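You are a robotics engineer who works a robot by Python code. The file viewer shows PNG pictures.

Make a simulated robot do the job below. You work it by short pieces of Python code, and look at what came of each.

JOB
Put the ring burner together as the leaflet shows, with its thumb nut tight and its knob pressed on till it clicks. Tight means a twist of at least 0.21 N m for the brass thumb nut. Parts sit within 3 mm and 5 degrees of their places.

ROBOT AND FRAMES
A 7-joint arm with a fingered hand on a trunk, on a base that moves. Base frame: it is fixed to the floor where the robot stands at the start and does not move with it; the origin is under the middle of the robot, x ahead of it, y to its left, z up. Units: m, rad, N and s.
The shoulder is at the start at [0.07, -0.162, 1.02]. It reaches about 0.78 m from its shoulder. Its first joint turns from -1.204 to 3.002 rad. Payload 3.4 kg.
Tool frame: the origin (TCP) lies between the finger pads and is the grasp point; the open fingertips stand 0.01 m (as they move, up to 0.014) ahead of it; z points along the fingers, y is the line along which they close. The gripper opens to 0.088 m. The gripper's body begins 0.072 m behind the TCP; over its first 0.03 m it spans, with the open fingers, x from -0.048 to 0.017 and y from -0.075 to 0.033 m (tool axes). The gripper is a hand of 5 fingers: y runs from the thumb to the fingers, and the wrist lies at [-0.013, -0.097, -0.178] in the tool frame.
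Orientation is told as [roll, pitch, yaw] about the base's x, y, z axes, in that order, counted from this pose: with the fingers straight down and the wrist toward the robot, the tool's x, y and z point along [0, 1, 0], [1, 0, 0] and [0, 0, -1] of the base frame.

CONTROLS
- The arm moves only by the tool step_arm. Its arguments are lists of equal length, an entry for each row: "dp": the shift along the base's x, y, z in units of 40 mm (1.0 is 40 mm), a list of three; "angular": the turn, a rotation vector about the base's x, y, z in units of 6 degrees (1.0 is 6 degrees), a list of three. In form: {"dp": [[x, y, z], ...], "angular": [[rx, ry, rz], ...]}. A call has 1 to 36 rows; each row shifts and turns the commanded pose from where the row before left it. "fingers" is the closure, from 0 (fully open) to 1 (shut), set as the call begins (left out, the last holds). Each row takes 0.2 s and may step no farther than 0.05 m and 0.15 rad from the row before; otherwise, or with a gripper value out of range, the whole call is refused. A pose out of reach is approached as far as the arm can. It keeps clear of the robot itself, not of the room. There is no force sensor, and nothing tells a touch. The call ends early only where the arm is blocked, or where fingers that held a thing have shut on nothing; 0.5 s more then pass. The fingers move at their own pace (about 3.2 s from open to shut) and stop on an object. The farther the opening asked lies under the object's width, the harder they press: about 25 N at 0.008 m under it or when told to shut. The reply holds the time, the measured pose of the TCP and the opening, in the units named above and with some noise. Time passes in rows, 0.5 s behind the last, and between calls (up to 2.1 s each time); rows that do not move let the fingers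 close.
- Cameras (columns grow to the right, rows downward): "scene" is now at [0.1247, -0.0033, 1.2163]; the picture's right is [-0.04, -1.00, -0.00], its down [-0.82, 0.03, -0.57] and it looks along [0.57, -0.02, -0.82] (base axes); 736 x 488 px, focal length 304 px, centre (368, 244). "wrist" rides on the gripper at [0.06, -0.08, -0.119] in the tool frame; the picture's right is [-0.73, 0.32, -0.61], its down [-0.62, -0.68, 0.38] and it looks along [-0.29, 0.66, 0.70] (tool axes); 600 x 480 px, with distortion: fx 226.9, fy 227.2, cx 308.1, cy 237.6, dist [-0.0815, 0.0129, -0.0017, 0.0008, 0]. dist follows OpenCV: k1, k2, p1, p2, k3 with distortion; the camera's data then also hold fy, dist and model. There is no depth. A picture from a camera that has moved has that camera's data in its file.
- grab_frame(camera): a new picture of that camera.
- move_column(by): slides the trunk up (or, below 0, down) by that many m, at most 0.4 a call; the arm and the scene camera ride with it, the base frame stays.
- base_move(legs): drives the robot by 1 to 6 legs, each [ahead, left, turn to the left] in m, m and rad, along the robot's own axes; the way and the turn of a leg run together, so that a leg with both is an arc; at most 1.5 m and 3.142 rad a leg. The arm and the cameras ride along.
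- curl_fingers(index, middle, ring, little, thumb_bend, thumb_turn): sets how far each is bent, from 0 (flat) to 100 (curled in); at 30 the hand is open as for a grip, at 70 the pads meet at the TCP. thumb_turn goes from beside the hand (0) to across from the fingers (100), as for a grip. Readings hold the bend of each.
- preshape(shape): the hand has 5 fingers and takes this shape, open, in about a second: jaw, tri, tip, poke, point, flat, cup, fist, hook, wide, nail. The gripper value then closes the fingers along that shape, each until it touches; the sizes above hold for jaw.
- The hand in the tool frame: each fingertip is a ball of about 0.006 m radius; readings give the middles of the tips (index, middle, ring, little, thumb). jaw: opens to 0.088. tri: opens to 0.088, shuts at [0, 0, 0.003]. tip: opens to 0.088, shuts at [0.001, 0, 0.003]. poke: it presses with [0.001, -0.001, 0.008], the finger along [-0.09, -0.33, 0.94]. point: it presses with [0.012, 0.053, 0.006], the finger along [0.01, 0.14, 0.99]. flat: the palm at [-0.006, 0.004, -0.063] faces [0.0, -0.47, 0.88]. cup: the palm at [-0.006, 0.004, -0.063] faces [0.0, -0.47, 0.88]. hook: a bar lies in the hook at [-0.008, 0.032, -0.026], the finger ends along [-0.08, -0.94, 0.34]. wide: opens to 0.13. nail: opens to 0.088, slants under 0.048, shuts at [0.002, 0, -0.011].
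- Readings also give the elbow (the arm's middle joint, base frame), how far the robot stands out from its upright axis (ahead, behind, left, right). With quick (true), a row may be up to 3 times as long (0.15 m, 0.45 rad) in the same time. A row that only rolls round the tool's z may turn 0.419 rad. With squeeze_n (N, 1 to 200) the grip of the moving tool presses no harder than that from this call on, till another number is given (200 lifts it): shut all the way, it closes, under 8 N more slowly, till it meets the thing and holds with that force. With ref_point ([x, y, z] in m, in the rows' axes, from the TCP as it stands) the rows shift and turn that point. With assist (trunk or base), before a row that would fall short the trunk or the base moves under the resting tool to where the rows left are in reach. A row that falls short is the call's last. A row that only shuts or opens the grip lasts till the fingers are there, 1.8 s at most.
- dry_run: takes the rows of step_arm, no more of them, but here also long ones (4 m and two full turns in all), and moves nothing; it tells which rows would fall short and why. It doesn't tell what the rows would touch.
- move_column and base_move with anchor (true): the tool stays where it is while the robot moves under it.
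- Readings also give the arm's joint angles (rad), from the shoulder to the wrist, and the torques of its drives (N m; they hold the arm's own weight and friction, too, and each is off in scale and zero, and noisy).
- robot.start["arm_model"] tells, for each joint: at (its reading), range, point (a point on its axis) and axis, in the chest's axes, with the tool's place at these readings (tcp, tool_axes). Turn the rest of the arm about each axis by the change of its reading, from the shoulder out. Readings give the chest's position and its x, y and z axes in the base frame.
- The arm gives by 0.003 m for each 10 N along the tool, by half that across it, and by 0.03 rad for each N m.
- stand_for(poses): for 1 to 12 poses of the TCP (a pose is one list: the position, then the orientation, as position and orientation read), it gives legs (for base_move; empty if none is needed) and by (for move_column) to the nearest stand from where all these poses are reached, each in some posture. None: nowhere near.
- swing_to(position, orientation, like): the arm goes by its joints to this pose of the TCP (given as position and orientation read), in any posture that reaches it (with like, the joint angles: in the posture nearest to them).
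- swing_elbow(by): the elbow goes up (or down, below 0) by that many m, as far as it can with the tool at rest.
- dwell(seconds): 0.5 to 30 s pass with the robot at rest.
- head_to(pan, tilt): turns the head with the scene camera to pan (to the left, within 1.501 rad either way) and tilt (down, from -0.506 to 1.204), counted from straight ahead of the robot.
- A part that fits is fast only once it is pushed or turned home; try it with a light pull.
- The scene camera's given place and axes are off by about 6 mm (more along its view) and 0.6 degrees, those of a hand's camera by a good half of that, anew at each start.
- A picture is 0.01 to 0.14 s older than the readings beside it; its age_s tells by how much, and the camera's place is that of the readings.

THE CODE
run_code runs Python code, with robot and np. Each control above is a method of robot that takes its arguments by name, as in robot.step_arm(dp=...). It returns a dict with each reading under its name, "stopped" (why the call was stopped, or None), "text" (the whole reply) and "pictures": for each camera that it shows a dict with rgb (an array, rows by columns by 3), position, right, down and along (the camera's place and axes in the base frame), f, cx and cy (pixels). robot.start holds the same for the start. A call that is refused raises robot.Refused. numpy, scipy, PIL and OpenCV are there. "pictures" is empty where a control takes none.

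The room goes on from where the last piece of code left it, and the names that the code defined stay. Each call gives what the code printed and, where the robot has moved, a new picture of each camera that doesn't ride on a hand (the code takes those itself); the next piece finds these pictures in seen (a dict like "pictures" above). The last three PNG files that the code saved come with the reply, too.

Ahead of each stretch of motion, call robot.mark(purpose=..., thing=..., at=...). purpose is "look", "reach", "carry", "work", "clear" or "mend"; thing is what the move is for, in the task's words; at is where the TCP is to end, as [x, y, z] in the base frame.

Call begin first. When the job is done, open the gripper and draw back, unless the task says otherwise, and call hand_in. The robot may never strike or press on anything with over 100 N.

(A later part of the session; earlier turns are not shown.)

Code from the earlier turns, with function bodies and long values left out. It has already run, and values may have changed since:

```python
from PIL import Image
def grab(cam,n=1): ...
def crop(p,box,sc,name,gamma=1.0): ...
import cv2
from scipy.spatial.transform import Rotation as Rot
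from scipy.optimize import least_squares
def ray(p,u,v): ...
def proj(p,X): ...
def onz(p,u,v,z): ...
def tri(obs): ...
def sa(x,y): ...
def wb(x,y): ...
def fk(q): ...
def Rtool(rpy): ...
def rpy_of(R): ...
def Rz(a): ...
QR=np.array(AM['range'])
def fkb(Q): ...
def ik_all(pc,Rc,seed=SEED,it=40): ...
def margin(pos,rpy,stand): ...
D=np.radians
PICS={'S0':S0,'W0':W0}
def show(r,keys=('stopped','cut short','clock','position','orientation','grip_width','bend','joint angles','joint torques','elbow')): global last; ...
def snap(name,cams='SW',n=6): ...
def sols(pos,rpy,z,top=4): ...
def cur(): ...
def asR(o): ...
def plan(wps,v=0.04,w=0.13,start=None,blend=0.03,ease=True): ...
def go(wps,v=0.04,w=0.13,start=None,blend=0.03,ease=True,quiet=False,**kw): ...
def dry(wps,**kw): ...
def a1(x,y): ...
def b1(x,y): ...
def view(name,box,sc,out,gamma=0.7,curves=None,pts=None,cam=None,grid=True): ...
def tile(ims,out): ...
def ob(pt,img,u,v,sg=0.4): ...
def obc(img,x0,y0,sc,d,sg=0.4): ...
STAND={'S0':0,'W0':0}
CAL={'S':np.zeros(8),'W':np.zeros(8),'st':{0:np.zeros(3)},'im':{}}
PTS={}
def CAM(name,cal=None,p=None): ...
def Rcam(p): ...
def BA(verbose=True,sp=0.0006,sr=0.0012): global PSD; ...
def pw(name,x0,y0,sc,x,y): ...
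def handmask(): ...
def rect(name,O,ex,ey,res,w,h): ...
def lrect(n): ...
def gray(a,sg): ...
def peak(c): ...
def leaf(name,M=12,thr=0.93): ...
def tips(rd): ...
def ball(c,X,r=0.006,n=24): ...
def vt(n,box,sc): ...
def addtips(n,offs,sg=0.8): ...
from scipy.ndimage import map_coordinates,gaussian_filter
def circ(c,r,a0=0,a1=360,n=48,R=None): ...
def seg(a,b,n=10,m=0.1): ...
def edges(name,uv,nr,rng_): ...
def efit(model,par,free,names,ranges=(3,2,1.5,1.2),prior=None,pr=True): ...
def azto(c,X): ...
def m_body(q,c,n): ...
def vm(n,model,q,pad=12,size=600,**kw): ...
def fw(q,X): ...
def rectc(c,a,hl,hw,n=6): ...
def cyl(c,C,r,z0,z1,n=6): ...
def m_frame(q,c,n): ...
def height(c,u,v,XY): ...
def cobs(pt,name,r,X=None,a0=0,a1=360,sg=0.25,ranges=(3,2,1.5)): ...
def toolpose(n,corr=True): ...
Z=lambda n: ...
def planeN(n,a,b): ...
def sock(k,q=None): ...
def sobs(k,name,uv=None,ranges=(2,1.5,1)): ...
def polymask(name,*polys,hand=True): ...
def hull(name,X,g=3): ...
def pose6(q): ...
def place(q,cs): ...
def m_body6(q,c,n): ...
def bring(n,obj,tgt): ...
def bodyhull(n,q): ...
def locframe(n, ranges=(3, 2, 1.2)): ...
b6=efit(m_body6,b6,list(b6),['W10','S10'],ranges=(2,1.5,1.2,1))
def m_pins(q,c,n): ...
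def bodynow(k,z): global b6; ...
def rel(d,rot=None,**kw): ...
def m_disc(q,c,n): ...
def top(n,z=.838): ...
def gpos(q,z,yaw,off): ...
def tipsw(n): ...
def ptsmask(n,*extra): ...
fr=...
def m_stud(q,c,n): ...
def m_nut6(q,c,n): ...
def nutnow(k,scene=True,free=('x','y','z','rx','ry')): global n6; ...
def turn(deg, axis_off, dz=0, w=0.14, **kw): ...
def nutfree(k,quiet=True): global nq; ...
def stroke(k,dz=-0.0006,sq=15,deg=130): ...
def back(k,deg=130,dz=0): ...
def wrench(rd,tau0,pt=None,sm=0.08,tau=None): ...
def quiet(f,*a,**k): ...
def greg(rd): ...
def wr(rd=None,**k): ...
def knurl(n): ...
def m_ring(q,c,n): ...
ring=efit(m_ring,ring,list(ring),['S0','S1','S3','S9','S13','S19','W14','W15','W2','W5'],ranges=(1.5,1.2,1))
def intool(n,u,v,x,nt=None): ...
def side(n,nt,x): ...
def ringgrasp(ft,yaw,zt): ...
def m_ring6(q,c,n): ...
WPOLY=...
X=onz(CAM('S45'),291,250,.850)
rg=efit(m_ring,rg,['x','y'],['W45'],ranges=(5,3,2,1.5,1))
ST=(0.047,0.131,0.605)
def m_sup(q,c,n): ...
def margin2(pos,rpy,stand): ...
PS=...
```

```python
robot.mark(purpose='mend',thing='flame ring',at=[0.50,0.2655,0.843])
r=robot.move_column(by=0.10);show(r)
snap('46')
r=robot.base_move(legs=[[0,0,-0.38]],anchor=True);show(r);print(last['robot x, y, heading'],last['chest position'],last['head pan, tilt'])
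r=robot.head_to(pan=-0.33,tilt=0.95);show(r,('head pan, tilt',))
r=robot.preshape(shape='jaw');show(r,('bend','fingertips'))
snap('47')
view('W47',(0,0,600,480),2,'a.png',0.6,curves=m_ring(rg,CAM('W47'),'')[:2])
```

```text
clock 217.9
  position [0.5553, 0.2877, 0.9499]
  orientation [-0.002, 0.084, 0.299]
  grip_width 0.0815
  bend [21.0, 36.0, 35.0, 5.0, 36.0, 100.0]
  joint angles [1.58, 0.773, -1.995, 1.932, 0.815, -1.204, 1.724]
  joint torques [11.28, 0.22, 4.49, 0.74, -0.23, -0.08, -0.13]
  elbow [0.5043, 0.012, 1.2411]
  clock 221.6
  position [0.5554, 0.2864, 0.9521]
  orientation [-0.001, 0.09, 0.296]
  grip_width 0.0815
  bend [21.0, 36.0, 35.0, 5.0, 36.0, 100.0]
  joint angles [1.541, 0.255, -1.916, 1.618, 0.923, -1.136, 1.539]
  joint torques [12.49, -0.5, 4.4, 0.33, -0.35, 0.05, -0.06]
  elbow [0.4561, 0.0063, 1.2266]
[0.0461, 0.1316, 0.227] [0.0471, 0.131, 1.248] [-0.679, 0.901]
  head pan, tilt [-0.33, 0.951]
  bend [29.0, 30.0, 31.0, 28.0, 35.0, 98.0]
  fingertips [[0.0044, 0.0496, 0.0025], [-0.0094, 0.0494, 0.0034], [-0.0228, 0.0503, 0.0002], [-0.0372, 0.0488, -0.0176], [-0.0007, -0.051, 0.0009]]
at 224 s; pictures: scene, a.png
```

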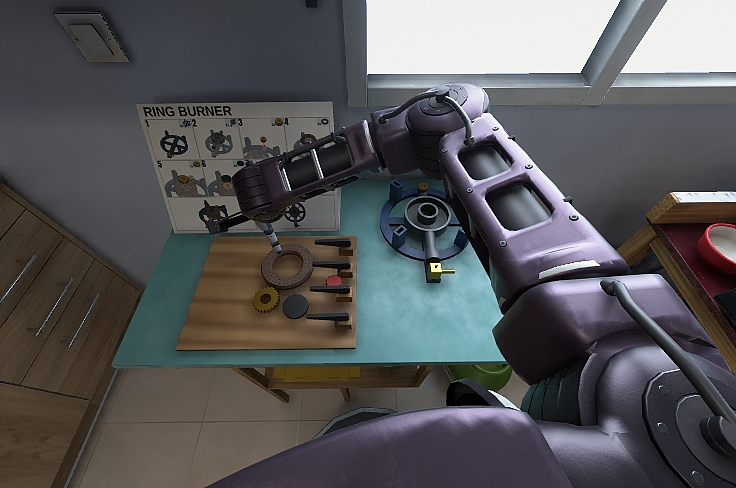

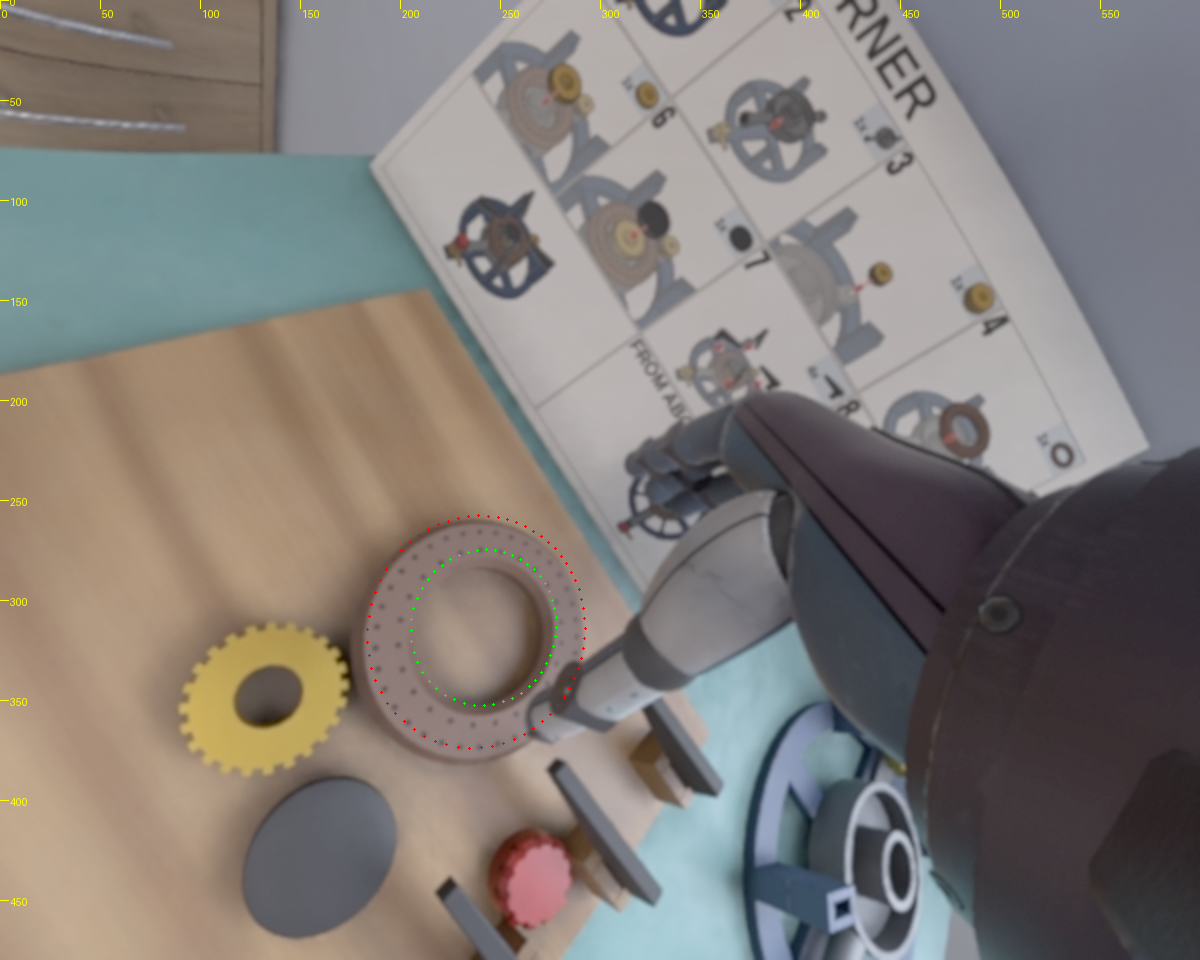

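```python
STAND.update(S47=2,W47=2);CAL['st'][2]=np.zeros(3)
OPENPOLY=[(305,228),(330,205),(365,190),(395,190),(440,208),(520,243),(600,218),(600,480),(470,480),(448,400),(425,365),(392,325),(345,342),(275,378),(257,370),(259,345),(318,298),(335,262),(318,252)]
for n in('W46','W47'): polymask(n,OPENPOLY)
for n in ['W46','W47','S46','S47']: leaf(n);cobs('crown',n,.0116,ranges=(5,3,2,1.5,1) if n[0]=='W' else (2,1.5,1))
quiet(BA,False,sp=.0007,sr=.002)
for k in ['sFL','sNL']: sobs(k,'S47',None,(1.5,1))
cobs('hub2','S47',[.0194,.0251],ranges=(1.2,1))
for n in ['W46','W47']:
    a=azto(CAM(n),PTS['cap']);cobs('cap',n,.0272,ranges=(3,2,1.5,1),sg=.4);sobs('sNL',n,None,(2,1.5,1))
BA(False,sp=.0007,sr=.002);print([CAL['im'][n] for n in ['W46','W47','S46','S47']])
E2=CAL['st'][2].copy();RS=Rz(E2[2]);TS=np.array([E2[0],E2[1],0]);print('shift at frame',RS@[.65,-.07,0]+TS-[.65,-.07,0],'at board',RS@[.5,.28,0]+TS-[.5,.28,0])
def toworld(q):
    q['position']=RS@q['position']+TS
    for k in('right','down','along'): q[k]=RS@q[k]
    q.pop('_R',None)
for n in('S47','W47'): toworld(PICS[n]);del STAND[n]
del CAL['st'][2]
def snap(name,cams='SW',n=6):
    for c in cams:
        q=grab({'S':'scene','W':'wrist'}[c],n);toworld(q);q['rd']=dict(last);PICS[c+name]=q
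def cur(): return RS@np.array(last['position'])+TS,RS@Rtool(last['orientation'])
_plan=plan
def plan(*a,**k):
    dp,an=_plan(*a,**k);return (np.array(dp)@RS).round(5).tolist(),(np.array(an)@RS).round(5).tolist()
rg=efit(m_ring,rg,['x','y'],['W47','W46'],ranges=(4,3,2,1.5,1))
```

```text
W46 [('1', 1.0), ('3', 1.0), ('4', 1.0), ('6', 0.99), ('7', 0.99), ('11', 1.0), ('12', 0.99), ('15', 0.98), ('16', 0.99)]
crown W46 [0.4584 0.323  0.0117]
W47 [('1', 0.99), ('3', 1.0), ('6', 0.99), ('7', 0.99), ('11', 1.0), ('12', 0.99), ('15', 0.99), ('16', 0.99)]
crown W47 [0.4593 0.3198 0.0116]
S46 [('4', 1.0), ('6', 0.99), ('10', 0.99), ('11', 1.0), ('12', 0.97), ('14', 0.99), ('15', 0.98), ('16', 0.99)]
crown S46 [0.4586 0.3217 0.0116]
S47 [('4', 1.0), ('6', 0.99), ('10', 1.0), ('11', 1.0), ('12', 0.97), ('14', 0.99), ('15', 0.99), ('16', 0.99), ('17', 0.99)]
crown S47 [0.4593 0.3205 0.0117]
sFL S47 [ 0.7328 -0.0009  0.0093  0.0043  0.0146  0.0095]
sNL S47 [0.5808 0.0153 0.0096 0.0045 0.0144 0.0093]
hub2 S47 [ 0.6487 -0.0685  0.0195  0.0251]
cap W46 [0.439  0.2602 0.0273]
sNL W46 [0.5812 0.0155 0.0083 0.004  0.0155 0.0097]
cap W47 [0.4392 0.2602 0.0273]
sNL W47 [0.5813 0.016  0.0083 0.004  0.0156 0.0097]
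S [-0.0001  0.0075 -0.0059 -0.0095  0.0034  0.0022 -0.1611  0.0002] [0.0007 0.0007 0.0005 0.0013 0.0011 0.0011]
W [-0.0006 -0.0024 -0.0015  0.0025  0.0026  0.0069  0.2737  0.3027] [0.0004 0.0004 0.0004 0.0014 0.0012 0.0012]
st {0: array([0.0008, 0.0026, 0.0092]), 2: array([0.0007, 0.0005, 0.0034])} rms 0.38 prior rms 0.49
[array([ 0.0007, -0.0009, -0.0017,  0.0001, -0.001 ,  0.0004]), array([ 0.0001,  0.0002,  0.0002, -0.    , -0.0018, -0.0002]), array([ 0.0002,  0.    , -0.0001,  0.0004, -0.0002,  0.0002]), array([-0.0001, -0.0002,  0.    , -0.0002,  0.    ,  0.    ])]
shift at frame [0.0009 0.0027 0.    ] at board [-0.0003  0.0022  0.    ]
{'x': '0.5463(0.1)', 'y': '0.2776(0.1)'} n 173 mad 0.33
at 224 s; pictures: none, as the robot has not moved
```

```python
rg=efit(m_ring,rg,['x','y'],['W47'],ranges=(2,1.5,1));efit(m_ring,rg,['x','y'],['S47'],ranges=(1.5,1))
ry=26;RO=np.array([-.005,.0468,0])
gr=np.array([rg['x'],rg['y'],.843])-asR(ry)@RO
robot.mark(purpose='reach',thing='flame ring',at=gr.round(4).tolist())
wps=[(gr+[0,0.004,0.05],ry),(gr+[0,0,0.024],ry)]
rr=dry(wps+[(gr,ry),(gr+[0,0,.01],[0,D(-20),D(ry)])],v=0.02,start=toolpose('W47'))
if 'every row' in rr['text']:
    r=go(wps,v=0.018,blend=0.012,start=toolpose('W47'),fingers=0.54);print(last['fingertips'])
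    r=robot.curl_fingers(little=12);show(r,('bend','fingertips','grip_width'))
    snap('48')
    rg=efit(m_ring,rg,['x','y'],['W48'],ranges=(3,2,1.5,1))
    view('W48',(150,170,450,440),4,'a.png',0.6,curves=m_ring(rg,CAM('W48'),'')[:2]+[ball(CAM('W48'),X) for X in tipsw('W48')])
```

```text
{'x': '0.5463(0.1)', 'y': '0.2776(0.1)'} n 89 mad 0.32
{'x': '0.5456(0.2)', 'y': '0.2782(0.2)'} n 192 mad 0.33
11 every row is in reach
fingertips at the last pose, as now bent (base frame): [[0.542, 0.285, 0.868], [0.549, 0.272, 0.867], [0.554, 0.259, 0.87], [0.554, 0.244, 0.886], [0.46, 0.239, 0.835]]
  clock 225.8
  position [0.5023, 0.2597, 0.8671]
  orientation [0.003, 0.005, 0.449]
  grip_width 0.0402
  bend [52.0, 52.0, 51.0, 51.0, 52.0, 100.0]
  joint angles [1.356, 0.339, -2.039, 1.798, 0.494, -1.084, 1.709]
  joint torques [10.98, -0.41, 3.94, 1.09, -0.32, -0.02, -0.11]
  elbow [0.4509, -0.023, 1.1712]
  joints allow a turn about the tool's z of [1.92, -1.047]
[[0.0045, 0.026, 0.0028], [-0.0096, 0.0261, 0.0031], [-0.0229, 0.0272, -0.0003], [-0.0357, 0.0288, -0.0098], [0.0, -0.0276, 0.0021]]
  grip_width 0.0383
  bend [52.0, 52.0, 51.0, 16.0, 51.0, 100.0]
  fingertips [[0.0045, 0.026, 0.0028], [-0.0096, 0.0261, 0.0031], [-0.0229, 0.0272, -0.0003], [-0.0392, 0.0558, -0.022], [0.0, -0.0276, 0.0021]]
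{'x': '0.5453(0.2)', 'y': '0.2782(0.2)'} n 36 mad 0.41
at 227 s; pictures: scene, a.png
```

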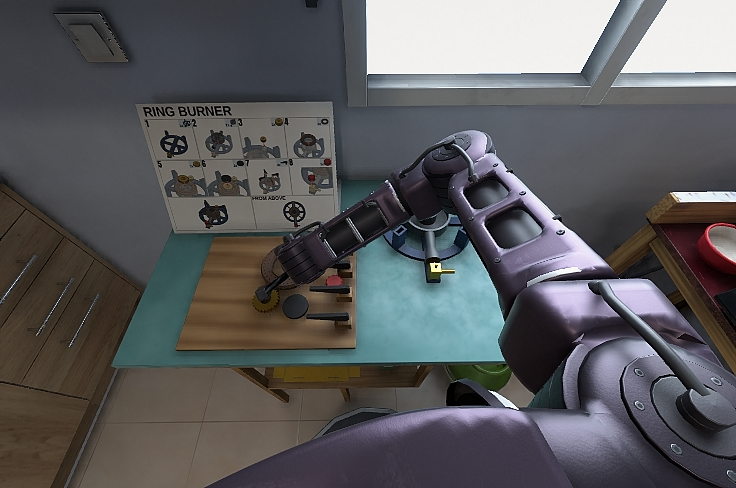

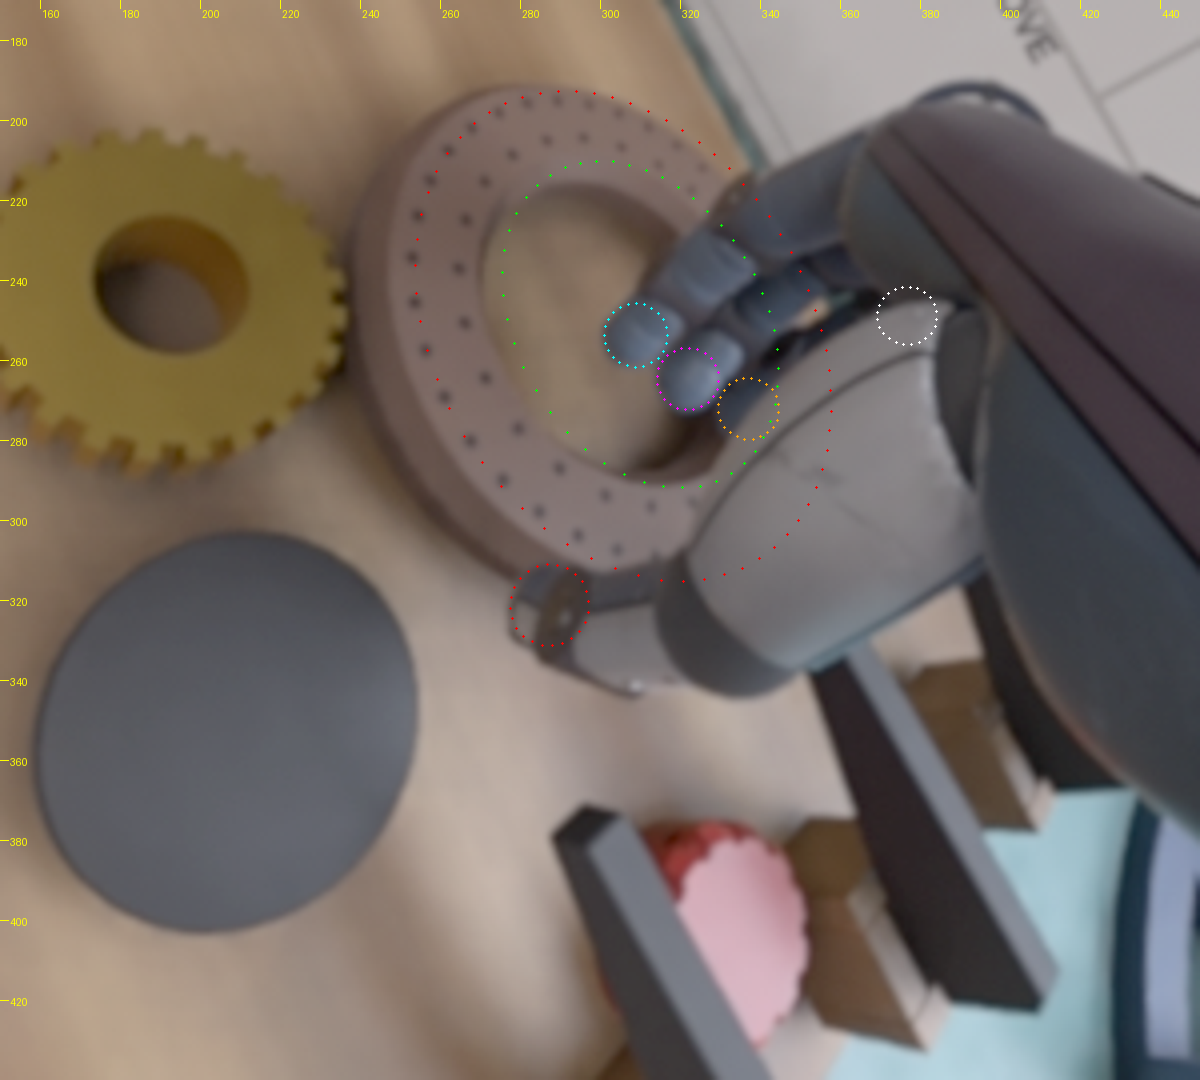

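```python
from scipy.ndimage import gaussian_laplace,maximum_filter
def blobs(n,sg=1.5,thr=0.004):
    g=np.log(PICS[n]['rgb'].astype(float).mean(2)+8)
    xx=gaussian_filter(g,sg,order=(0,2));yy=gaussian_filter(g,sg,order=(2,0));xy=gaussian_filter(g,sg,order=(1,1))
    l2=(xx+yy)/2-np.sqrt(((xx-yy)/2)**2+xy**2);l1=xx+yy-l2
    m=PICS[n].get('mask',handmask());J,I=np.nonzero((l2==maximum_filter(l2,5))&(l2>thr)&(l2>0.3*l1)&(m>0));o=[];L=xx*yy-xy**2
    for j,i in zip(J,I):
        if 3<j<476 and 3<i<596:
            pk=peak(L[j-2:j+3,i-2:i+3])
            if pk: o.append((i-2+pk[0]+.5,j-2+pk[1]+.5))
    return np.array(o)
for n in ['W43','W45','W40']:
    B=blobs(n);X=np.array([onz(CAM(n),u,v,.850) for u,v in B]);c=np.array([.5446,.2808] if n=='W45' else [.567,.282]);d=X[:,:2]-c;rr_=np.hypot(*d.T);an=np.degrees(np.arctan2(d[:,1],d[:,0]))%360
    for lo,hi in((.037,.046),(.047,.056)):
        k=(rr_>lo)&(rr_<hi);print(n,rr_[k].mean().round(4),rr_[k].std().round(4),np.sort(an[k]).round(1))
```

```text
W43 0.0415 0.0002 [ 68.6  83.7  98.9 114.  129.3 144.6 159.8]
W43 0.0512 0.0012 [ 43.8  53.7  63.9  73.8  83.9  94.  104.  114.1 124.3 134.4 144.6 154.7 164.9 191.8 220.4 235.4 236.9 245.6 255.5]
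W45 0.042 0.0007 [ 24.7  39.9  55.   69.9  84.9  99.9 114.9 130.  145.  159.9 174.9 190.  206.4]
W45 0.0515 0.0009 [ 24.8  34.7  44.8  54.8  64.9  74.9  84.9  94.9 104.9 114.9 125.  135.  144.9 154.9 164.9 175.  184.9 194.9 204.9 214.9 224.8 234.8 244.8 245.6 254.7 264.8]
W40 0.0421 0.0007 [  9.1  24.1  39.3  54.3  69.6  84.6  99.7 114.9 130.  145.1 160.2 175.3 190.2 205.1 221.3 229.8 309.3 338.8 353.8]
W40 0.0516 0.0008 [ 14.6  24.3  34.2  44.2  54.3  63.   64.6  74.4  84.6  94.7 104.7 114.9 124.8 134.9 144.9 155.  165.  175.1 185.  195.1 205.1 324.2]
at 227 s; pictures: none, as the robot has not moved
```

```python
RH=ring['zt']-ring['zb']
HOLES=np.concatenate([circ([0,0,RH],.0420,n=24),circ([0,0,RH],.0517,n=36)])
def ringfit(n,q0,free=('x','y','z','rx','ry','a'),starts=({},),pr=True):
    B=blobs(n);c=CAM(n);best=None
    for s_ in starts:
        q=dict(q0)
        for k,v in s_.items(): q[k]+=v
        x=np.array([q[k] for k in free]);x0=x.copy();P=lambda x:proj(c,place(dict(q,**dict(zip(free,x))),[HOLES])[0])
        for gate in(6,5,4,3,2,1.2):
            d=np.linalg.norm(P(x)[:,None]-B[None],axis=2);j=d.argmin(0);k=d.min(0)<gate
            if k.sum()<5:break
            x=least_squares(lambda x:np.r_[(P(x)[j[k]]-B[k]).ravel(),(x-x0)/np.array([.02 if f in 'xyz' else .3 for f in free])],x,loss='soft_l1',f_scale=0.5,x_scale=1e-3).x
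        e=np.linalg.norm(P(x)[:,None]-B[None],axis=2).min(0);sc=np.exp(-(e/0.6)**2).sum()
        if best is None or sc>best[0]: best=(sc,dict(q,**dict(zip(free,x))),(e<1).sum(),np.median(e[e<1]) if (e<1).any() else 9)
    if pr: print(n,{k:round(float(v),4) for k,v in best[1].items()},'n',best[2],'med',round(best[3],2))
    return best[1]
r6=ringfit('W47',dict(x=.5446,y=.2808,z=ring['zb'],rx=0,ry=0,a=D(24.9)))
r6=ringfit('W48',r6)
r6=ringfit('W48',dict(r6,rx=0,ry=0),free=('x','y','z','a'))
gr=np.array([r6['x'],r6['y'],r6['z']+.0062])-asR(ry)@RO
r=go([(gr,ry)],v=0.009,start=toolpose('W48'),quiet=True);w=wr(pt=[0,0,0],sm=.3)
snap('49','W');r6=ringfit('W49',r6,free=('x','y','z','a'));t,R=toolpose('W49');print('ring in tool',R.T@(pose6(r6)[0]-t),tipsw('W49'))
view('W49',(200,160,420,380),4,'a.png',0.6,curves=place(r6,[HOLES])+[ball(CAM('W49'),X) for X in tipsw('W49')])
```

```text
W47 {'x': 0.5418, 'y': 0.2804, 'z': 0.8355, 'rx': -0.0032, 'ry': -0.0061, 'a': 0.4343} n 46 med 0.2
W48 {'x': 0.5414, 'y': 0.2813, 'z': 0.836, 'rx': 0.0024, 'ry': 0.0004, 'a': 0.4352} n 34 med 0.14
W48 {'x': 0.5413, 'y': 0.2813, 'z': 0.8361, 'rx': 0.0, 'ry': 0.0, 'a': 0.4346} n 34 med 0.17
  position [0.4974, 0.2633, 0.8416]
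  orientation [-0.003, -0.001, 0.45]
  grip_width 0.0383
  joint torques [11.48, -0.64, 3.73, 1.5, -0.25, 0.02, -0.07]
  joints allow a turn about the tool's z of [1.92, -2.443]
  hand exerts F [ 0.1 -0.   0.1] M [0.016 0.121 0.041] sd [0.81 1.44 1.3  0.22 0.17 0.13]
W49 {'x': 0.5407, 'y': 0.2809, 'z': 0.8371, 'rx': 0.0, 'ry': 0.0, 'a': 0.4347} n 30 med 0.14
ring in tool [-0.005   0.0471  0.0055] [[0.5175 0.2802 0.8398]
 [0.5238 0.2676 0.8395]
 [0.5305 0.2561 0.8429]
 [0.5642 0.2531 0.8658]
 [0.4713 0.2528 0.8404]]
at 228 s; pictures: scene, a.png
```

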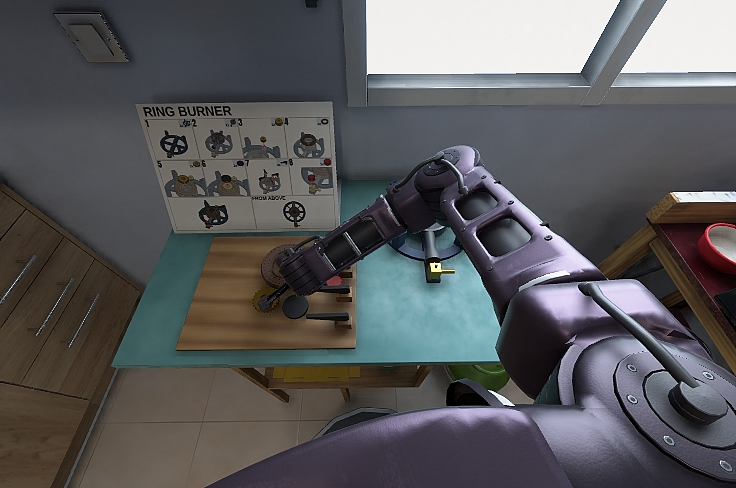

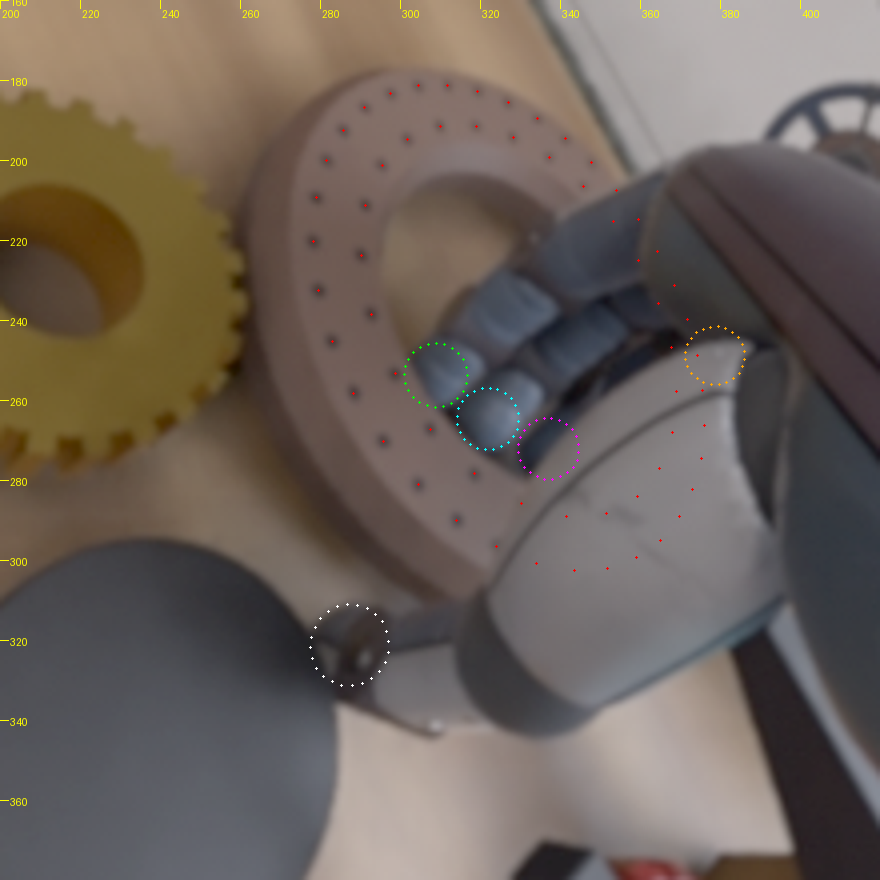

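```python
r=robot.curl_fingers(index=74,middle=74,ring=74,thumb_bend=74);show(r,('bend','fingertips','grip_width','position'));w=wr(pt=[0,0,0],sm=.3)
NUTPOLY=[(292,262),(303,240),(335,208),(365,192),(395,190),(440,208),(520,243),(600,218),(600,480),(470,480),(448,400),(425,365),(392,320),(345,345),(300,335),(278,312),(282,294),(318,294),(325,284),(300,278)]
def ringnow(k,q0,starts=({},)):
    snap(k);n='W'+k;polymask(n,NUTPOLY,hand=False);q=ringfit(n,q0,starts=starts);t,R=toolpose(n)
    global RT;RT=(R.T@(pose6(q)[0]-t),R.T@pose6(q)[1]);print('ring in tool',RT[0],'sag, roll (deg)',np.degrees(np.arcsin(RT[1][[1,0],2])))
    view(n,(200,150,420,380),4,'a.png',0.6,curves=place(q,[HOLES])+[ball(CAM(n),X) for X in tipsw(n)]);return q
r6=ringnow('50',r6)
def q6(t,R):
    z=R[:,2];ry_=np.arctan2(z[0],z[2]);rx_=-np.arcsin(z[1]);Ra=Rot.from_euler('xyz',[rx_,ry_,0]).as_matrix().T@R
    return dict(x=t[0],y=t[1],z=t[2],rx=rx_,ry=ry_,a=np.arctan2(Ra[1,0],Ra[0,0]))
def ringguess(sags=(0,2,4,6,8,11)):
    t,R=cur();qs=[q6(t+R@Rot.from_euler('x',D(s_)).as_matrix()@RT[0],R@Rot.from_euler('x',D(s_)).as_matrix()@RT[1]) for s_ in sags]
    return qs[0],[{k:q[k]-qs[0][k] for k in q} for q in qs]
Image.open('a.png').save('b.png')
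robot.mark(purpose='carry',thing='flame ring',at=[0.604,-0.085,0.878])
t,R=cur();r=go([(t+[0.001,0.001,0.005],[0,D(-6),D(ry)])],v=0.002,w=0.035,quiet=True);print(last['fingertips']);w=wr(pt=[0,0,0],sm=.3)
r6=ringnow('51',*ringguess())
```

```text
position [0.4968, 0.2627, 0.8429]
  grip_width 0.0211
  bend [59.0, 67.0, 68.0, 12.0, 67.0, 98.0]
  fingertips [[0.0062, 0.018, 0.0044], [-0.0101, 0.011, 0.0005], [-0.0252, 0.0113, -0.003], [-0.0403, 0.0579, -0.0236], [0.006, -0.018, 0.0052]]
  hand exerts F [-1.   0.9 -1.1] M [-0.019 -0.198 -0.034] sd [0.81 1.44 1.29 0.22 0.17 0.12]
W50 {'x': 0.5468, 'y': 0.281, 'z': 0.8263, 'rx': 0.074, 'ry': 0.0566, 'a': 0.3837} n 5 med 0.35
ring in tool [-0.0068  0.0518  0.0159] sag, roll (deg) [ 0.9281 -5.1323]
  position [0.4987, 0.265, 0.8466]
  orientation [-0.003, -0.103, 0.452]
  grip_width 0.0209
  joint torques [11.97, -0.2, 4.89, 1.93, -0.91, -0.27, -0.06]
  joints allow a turn about the tool's z of [1.92, -2.967]
[[0.0062, 0.018, 0.0044], [-0.0096, 0.0107, 0.0011], [-0.0252, 0.0113, -0.003], [-0.0403, 0.0579, -0.0236], [0.006, -0.018, 0.0052]]
  hand exerts F [-0.2 -0.7  4.1] M [ 0.147 -0.198  0.046] sd [0.82 1.47 1.27 0.21 0.18 0.15]
W51 {'x': 0.5511, 'y': 0.2827, 'z': 0.8357, 'rx': 0.071, 'ry': -0.0445, 'a': 0.3801} n 7 med 0.32
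ring in tool [-0.0083  0.0541  0.0174] sag, roll (deg) [ 1.8844 -2.7151]
at 231 s; pictures: scene, b.png, a.png
```

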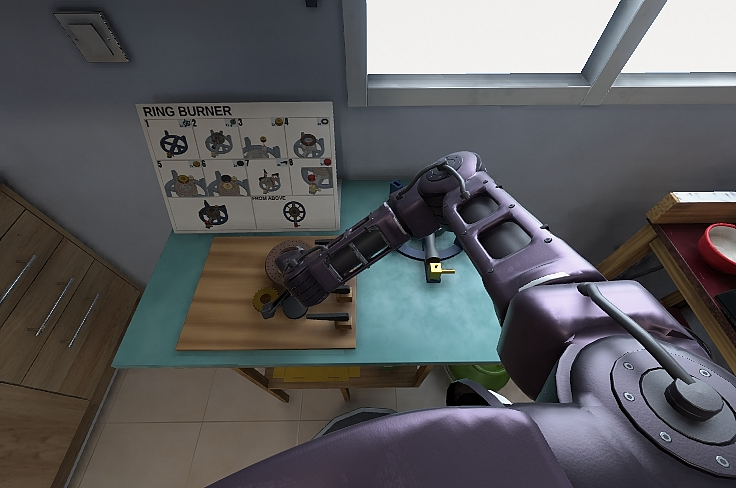

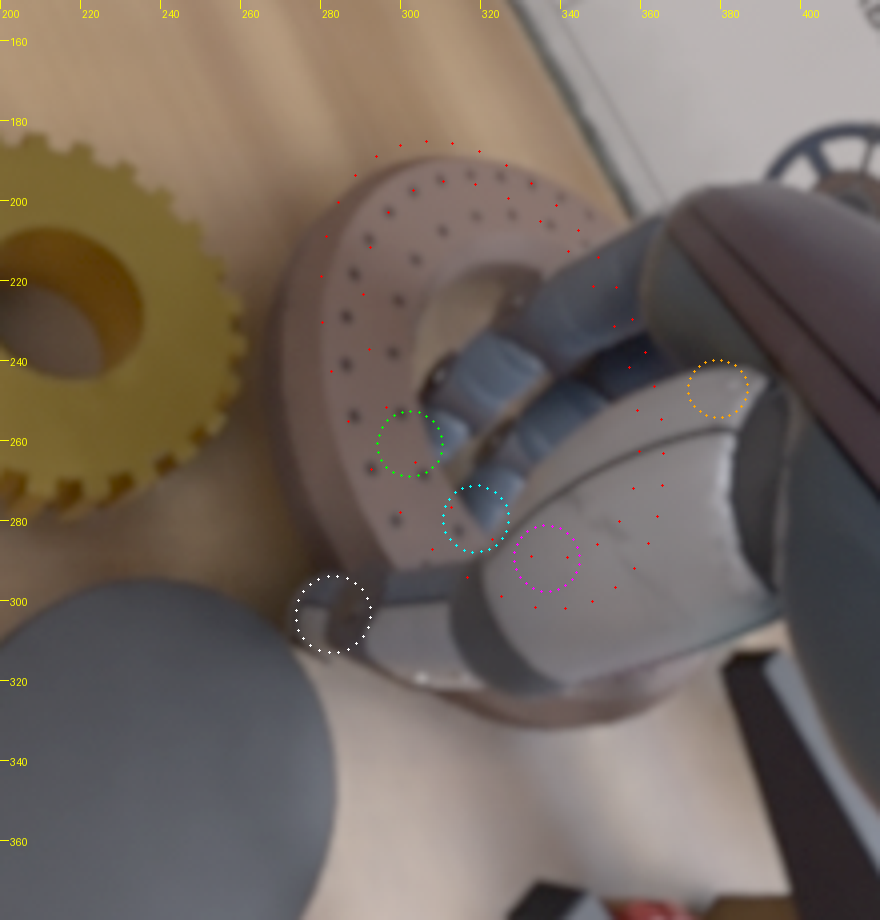

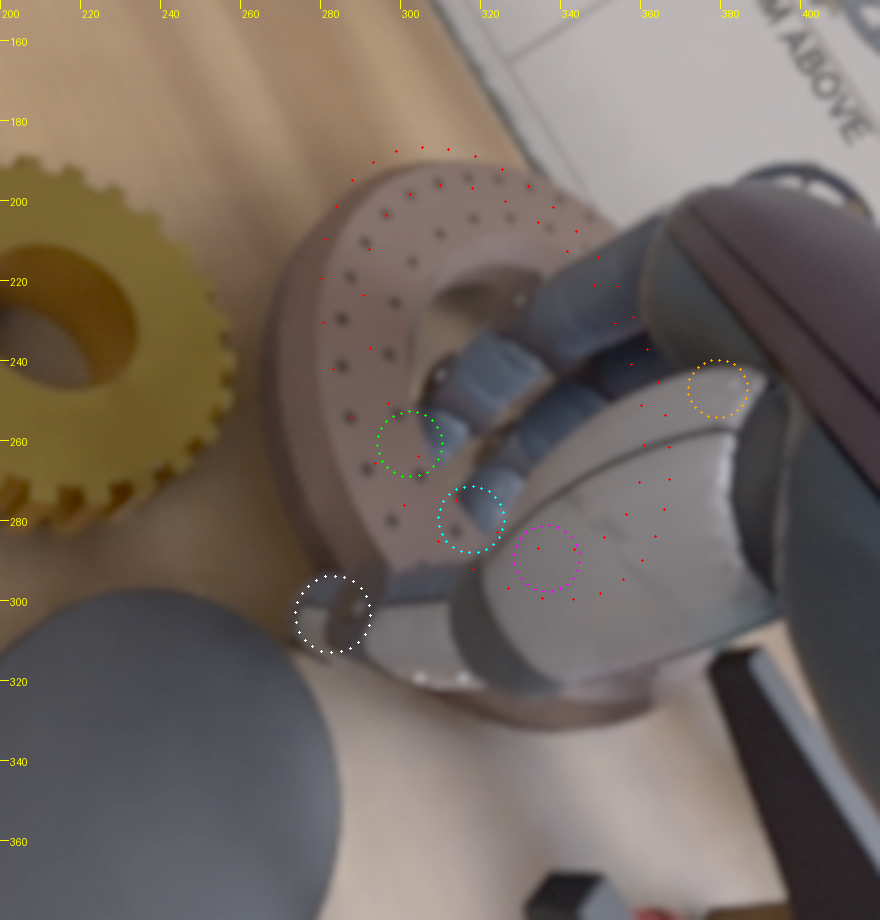

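```python
q0=dict(x=.541,y=.268,z=.8365,rx=0,ry=0,a=0)
sts=[dict(x=dx,y=dy,a=D(a)) for dx in(-.003,0,.003) for dy in(-.004,0,.004) for a in range(0,30,5)]
q50=ringfit('W50',q0,free=('x','y','a'),starts=sts);q50=ringfit('W50',q50)
t,R=toolpose('W50');RT=(R.T@(pose6(q50)[0]-t),R.T@pose6(q50)[1]);print(RT[0],np.degrees(np.arcsin(RT[1][[1,0],2])))
g0,ss=ringguess();r6=ringfit('W51',g0,starts=ss)
t,R=toolpose('W51');RT=(R.T@(pose6(r6)[0]-t),R.T@pose6(r6)[1]);print(RT[0],np.degrees(np.arcsin(RT[1][[1,0],2])))
tr=(tipsw('W51')-pose6(r6)[0])@pose6(r6)[1];print('tips r,h',np.hypot(tr[:,0],tr[:,1]),tr[:,2],np.degrees(np.arctan2(tr[:,1],tr[:,0])))
view('W51',(200,150,420,400),4,'a.png',0.6,curves=place(r6,[HOLES,circ([0,0,0],.06)])+[ball(CAM('W51'),X) for X in tipsw('W51')])
```

```text
W50 {'x': 0.5406, 'y': 0.2676, 'z': 0.8365, 'rx': 0.0, 'ry': 0.0, 'a': 0.1334} n 16 med 0.28
W50 {'x': 0.5412, 'y': 0.2678, 'z': 0.8376, 'rx': -0.0045, 'ry': -0.0311, 'a': 0.14} n 23 med 0.14
[-0.0162  0.041   0.0046] [-1.6065  1.1145]
W51 {'x': 0.5415, 'y': 0.269, 'z': 0.8469, 'rx': 0.0168, 'ry': -0.1368, 'a': 0.1281} n 23 med 0.15
[-0.0164  0.0408  0.0047] [-1.5137  2.3826]
tips r,h [0.032  0.0307 0.0306 0.0307 0.0629] [0.0019 0.0047 0.0081 0.0268 0.002 ] [ 153.5879 -174.1213 -144.3001  -36.031   177.5396]
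at 231 s; pictures: a.png
```

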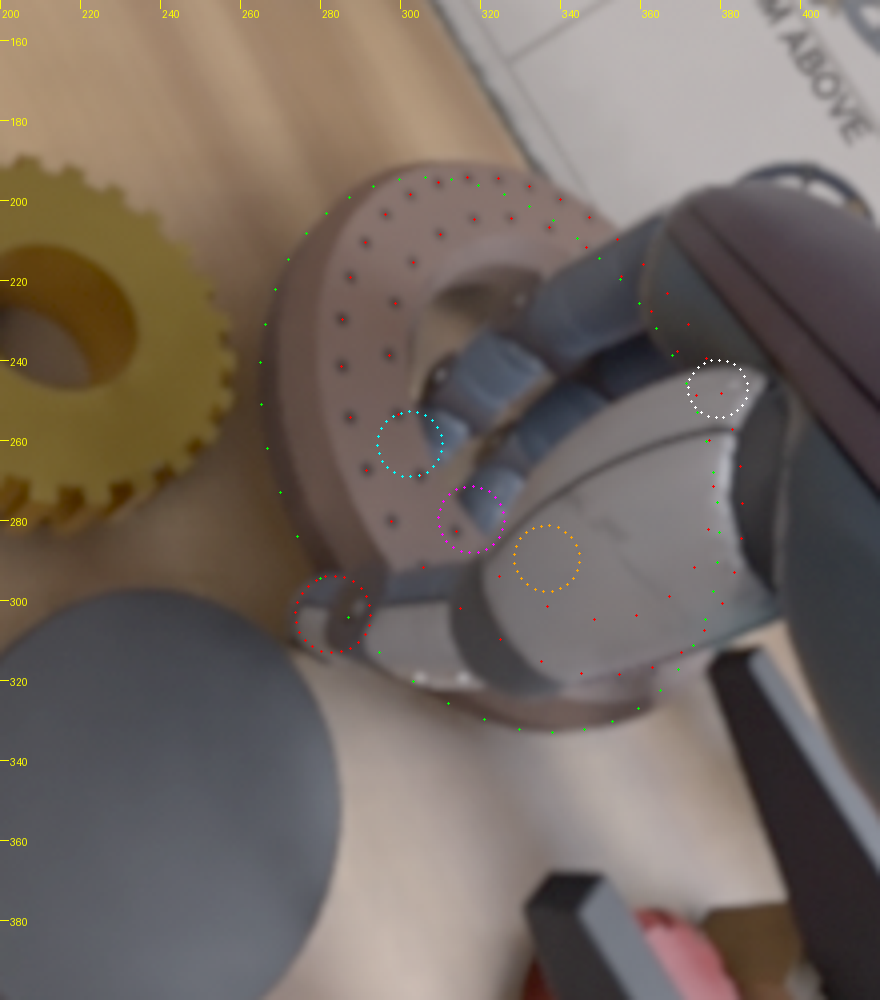

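```python
def fromobj(P,Ro,rt): R=Ro@rt[1].T;return np.array(P)-R@rt[0],R
aF=D(24.1)
wps=[fromobj([.549,.287,.850],Rot.from_euler('y',-.08).as_matrix()@Rz(r6['a']),RT),fromobj([.551,.287,.925],Rz(D(14)),RT),fromobj([.59,.08,.93],Rz(aF),RT),fromobj([fr['x'],fr['y']+.005,.925],Rz(aF),RT),fromobj([fr['x'],fr['y'],.898],Rz(aF),RT)]
rr=dry(wps,v=0.025,start=toolpose('W51'))
if 'every row' in rr['text']:
    r=go(wps[:1]+[fromobj([.55,.287,.885],Rz(D(10)),RT)],v=0.01,blend=0.006,start=toolpose('W51'),quiet=True)
    r6=ringnow('52',*ringguess())
    if abs(r6['z']-.885)<0.006 and not r['stopped']:
        r=go(wps[1:],v=0.025,blend=0.022,start=toolpose('W52'));w=wr(pt=[0,0,0],sm=.3)
        r6=ringnow('53',*ringguess())
        view('W53',(50,100,480,480),3,'b.png',curves=m_frame(fr,CAM('W53'),''))
```

```text
22 every row is in reach
fingertips at the last pose, as now bent (base frame): [[0.615, -0.071, 0.9], [0.62, -0.088, 0.902], [0.631, -0.098, 0.905], [0.677, -0.079, 0.925], [0.588, -0.095, 0.9]]
  position [0.5065, 0.2798, 0.8903]
  orientation [0.039, 0.024, 0.495]
  grip_width 0.0209
  joint torques [12.83, 0.04, 5.18, 0.87, -0.7, 0.09, -0.1]
  joints allow a turn about the tool's z of [1.745, -0.873]
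W52 {'x': 0.5504, 'y': 0.2863, 'z': 0.8835, 'rx': -0.0014, 'ry': -0.0077, 'a': 0.1762} n 22 med 0.17
ring in tool [-0.0165  0.0409  0.0047] sag, roll (deg) [-1.6703  2.4592]
  clock 238.9
  position [0.6061, -0.0853, 0.9053]
  orientation [0.04, 0.026, 0.744]
  grip_width 0.0209
  bend [59.0, 68.0, 68.0, 12.0, 67.0, 98.0]
  joint angles [1.464, 1.196, -2.011, 1.503, 1.908, -0.447, -0.452]
  joint torques [10.57, 0.52, 5.32, 0.54, 0.21, 0.85, -0.05]
  elbow [0.3417, -0.2515, 1.2197]
  joints allow a turn about the tool's z of [0.0, -1.047]
  hand exerts F [0.5 1.  2.6] M [-0.125 -0.084 -0.095] sd [1.55 0.91 1.4  0.21 0.23 0.14]
W53 {'x': 0.6487, 'y': -0.0665, 'z': 0.8995, 'rx': -0.0005, 'ry': -0.0104, 'a': 0.4213} n 21 med 0.13
ring in tool [-0.0168  0.0414  0.0051] sag, roll (deg) [-1.7814  2.653 ]
at 239 s; pictures: scene, a.png, b.png
```

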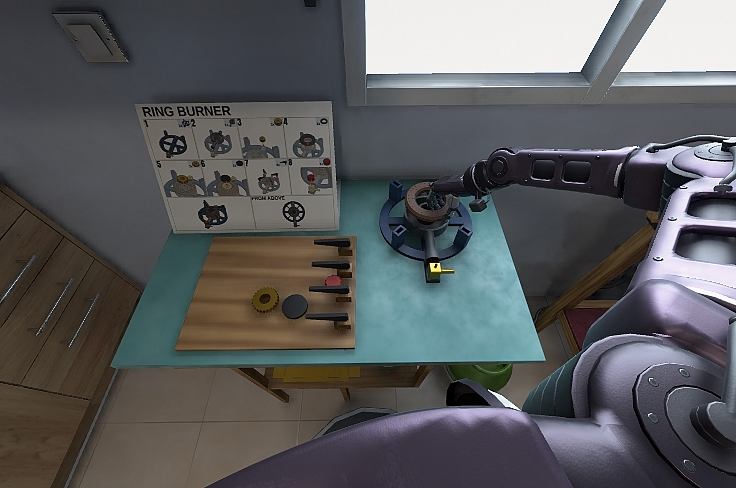

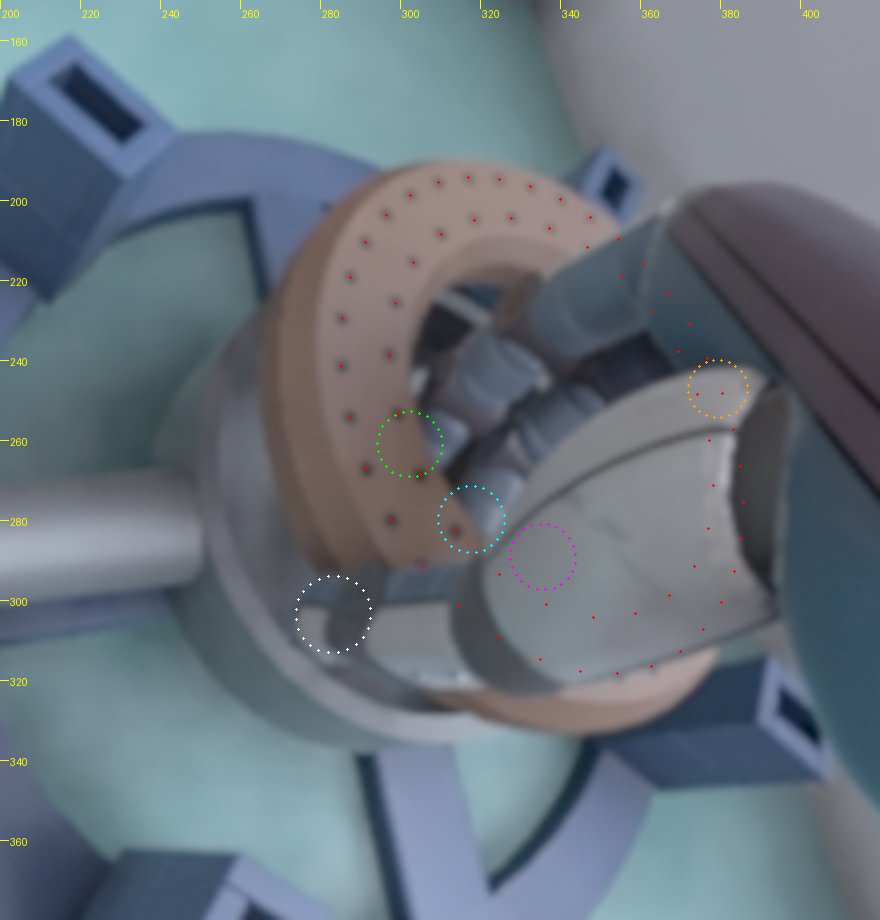

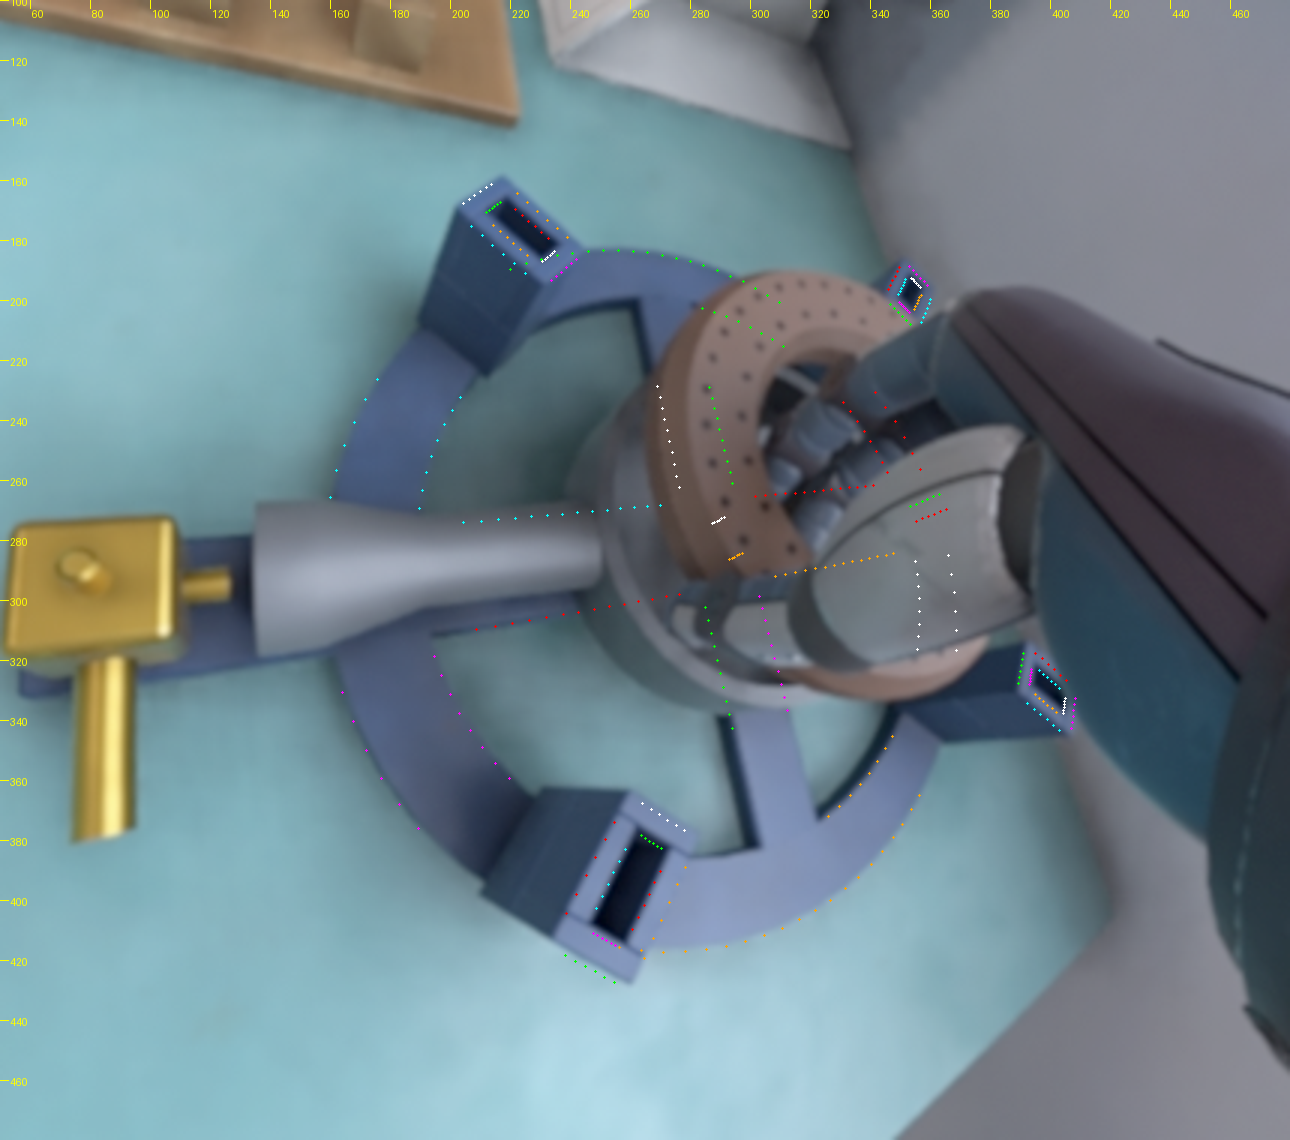

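```python
polymask('W53',NUTPOLY,hand=False)
for k in ['sNL','sNR']: quiet(sobs,k,'W53',None,(3,2,1.5))
for k in ['sFL','sNL','sNR']: quiet(sobs,k,'S53',None,(1.5,1))
quiet(leaf,'S53');quiet(BA,False,sp=.0007,sr=.002)
def scenemask(n,ringq=None,poly=None):
    bodyhull(n,b6);m=PICS[n]['mask']
    if ringq: cv2.fillPoly(m,[hull(n,np.concatenate(place(ringq,[circ([0,0,0],.06),circ([0,0,.008],.06),circ([0,0,.0137],.056)])))],0)
    if n[0]=='W': cv2.fillPoly(m,[np.array(poly or NUTPOLY,np.int32)],0)
for n in ['W19','S19','W13']: bodyhull(n,b6)
scenemask('W53',r6);scenemask('S53',r6)
fr=efit(m_frame,fr,[k for k in fr if k not in('L','rst','rpin')],['S0','S2','S9','W9','W13','S19','W19','W53'],ranges=(1.5,1.2,1))
print('hub',PTS['hub2'],CAL['im']['W53'])
for n in ['W19','S19','W13']: polymask(n)
def m_rim(q,c,n): return [circ([q['x'],q['y'],q['zr']],.0579,n=80),circ([q['x'],q['y'],q['zr']],.0524,n=80),circ([q['x'],q['y'],q['zh']],.0251),circ([q['x'],q['y'],q['zh']],.0194)]
rim=efit(m_rim,dict(x=fr['x'],y=fr['y'],zr=.8618,zh=.8718),['x','y','zr','zh'],['W19','S19','W13'],ranges=(1.5,1))
scenemask('W53',r6);locframe('W53');polymask('W53',NUTPOLY,hand=False);r6=ringfit('W53',r6)
t,R=toolpose('W53');RT=(R.T@(pose6(r6)[0]-t),R.T@pose6(r6)[1])
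def tilted(deg,az=185,up=0,shift=0.0003):
    u=np.array([np.cos(D(az)),np.sin(D(az)),0]);C=np.array([rim['x'],rim['y'],rim['zr']]);piv=C-0.058*u
    Rt=Rot.from_rotvec(np.cross(u,[0,0,1])*D(deg)).as_matrix();return fromobj(piv+Rt@(C-piv)-shift*u+[0,0,up],Rt@Rz(aF),RT)
T=tilted(7.5);TW=T[0]+np.array(last['fingertips'])@T[1].T;print(T[0],rpy_of(T[1]),np.hypot(TW[:,0]-rim['x'],TW[:,1]-rim['y']),TW[:,2])
rr=dry([tilted(7.5,up=.012),T],v=0.006,w=0.04,start=(t,R))
if 'every row' in rr['text']:
    r=go([tilted(7.5,up=.011)],v=0.006,w=0.04,start=(t,R),quiet=True)
    r6=ringnow('54',*ringguess());scenemask('W54',r6);locframe('W54');polymask('W54',NUTPOLY,hand=False);r6=ringfit('W54',r6)
    t,R=toolpose('W54');RT=(R.T@(pose6(r6)[0]-t),R.T@pose6(r6)[1]);print(tilted(7.5)[0]-t)
```

```text
{'x': '0.6483(0.0)', 'y': '-0.0689(0.0)', 'a': '-0.1076(0.3)', 'z0': '0.8307(0.1)', 'Ro': '0.1200(0.1)', 'Ri': '0.0977(0.1)', 'hw': '0.0150(0.1)', 'hx': '0.0113(0.2)', 'rp': '0.1080(0.0)', 'zp': '0.8869(0.1)', 'sl': '0.0094(0.0)', 'sw': '0.0044(0.0)', 'pl': '0.0145(0.1)', 'pw': '0.0093(0.0)'} n 1928 mad 0.13
hub [ 0.6484 -0.069   0.8713] [-0.0002 -0.0005 -0.0003 -0.0007  0.0005 -0.0006]
{'x': '0.6484(0.0)', 'y': '-0.0690(0.0)', 'zr': '0.8615(0.1)', 'zh': '0.8713(0.1)'} n 672 mad 0.13
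{'x': '0.6485(0.1)', 'y': '-0.0681(0.1)', 'z': '0.8314(0.1)', 'rx': '-0.0014(1.1)', 'ry': '0.0004(1.3)', 'a': '-0.1069(0.8)'} n 176 mad 0.19
W53 corr [-0.0003 -0.001  -0.0008  0.0014 -0.0004 -0.0007]
W53 {'x': 0.6484, 'y': -0.0675, 'z': 0.8989, 'rx': 0.0006, 'ry': -0.0111, 'a': 0.4207} n 21 med 0.13
[ 0.6092 -0.0846  0.8817] [0.1274 0.1345 0.7521] [0.0312 0.0297 0.0298 0.0343 0.0618] [0.8757 0.878  0.88   0.8921 0.8798]
8 every row is in reach
fingertips at the last pose, as now bent (base frame): [[0.616, -0.071, 0.876], [0.621, -0.088, 0.878], [0.632, -0.098, 0.88], [0.681, -0.079, 0.892], [0.59, -0.095, 0.88]]
  position [0.6073, -0.0879, 0.8922]
  orientation [0.13, 0.136, 0.75]
  grip_width 0.0209
  joint torques [10.56, 1.74, 5.54, -0.19, 0.48, 0.55, -0.14]
  joints allow a turn about the tool's z of [0.175, -0.873]
W54 {'x': 0.6484, 'y': -0.0701, 'z': 0.8807, 'rx': -0.0102, 'ry': 0.1359, 'a': 0.4177} n 19 med 0.14
ring in tool [-0.0167  0.0411  0.0051] sag, roll (deg) [-1.6581  2.5827]
{'x': '0.6485(0.1)', 'y': '-0.0698(0.1)', 'z': '0.8311(0.1)', 'rx': '-0.0006(1.1)', 'ry': '0.0001(1.1)', 'a': '-0.1078(0.7)'} n 208 mad 0.17
W54 corr [-0.0002  0.0007 -0.0005  0.0006 -0.0001  0.0002]
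W54 {'x': 0.6482, 'y': -0.0693, 'z': 0.8803, 'rx': -0.0099, 'ry': 0.1357, 'a': 0.4179} n 19 med 0.14
[ 0.001   0.0003 -0.0114]
at 241 s; pictures: scene, a.png
```

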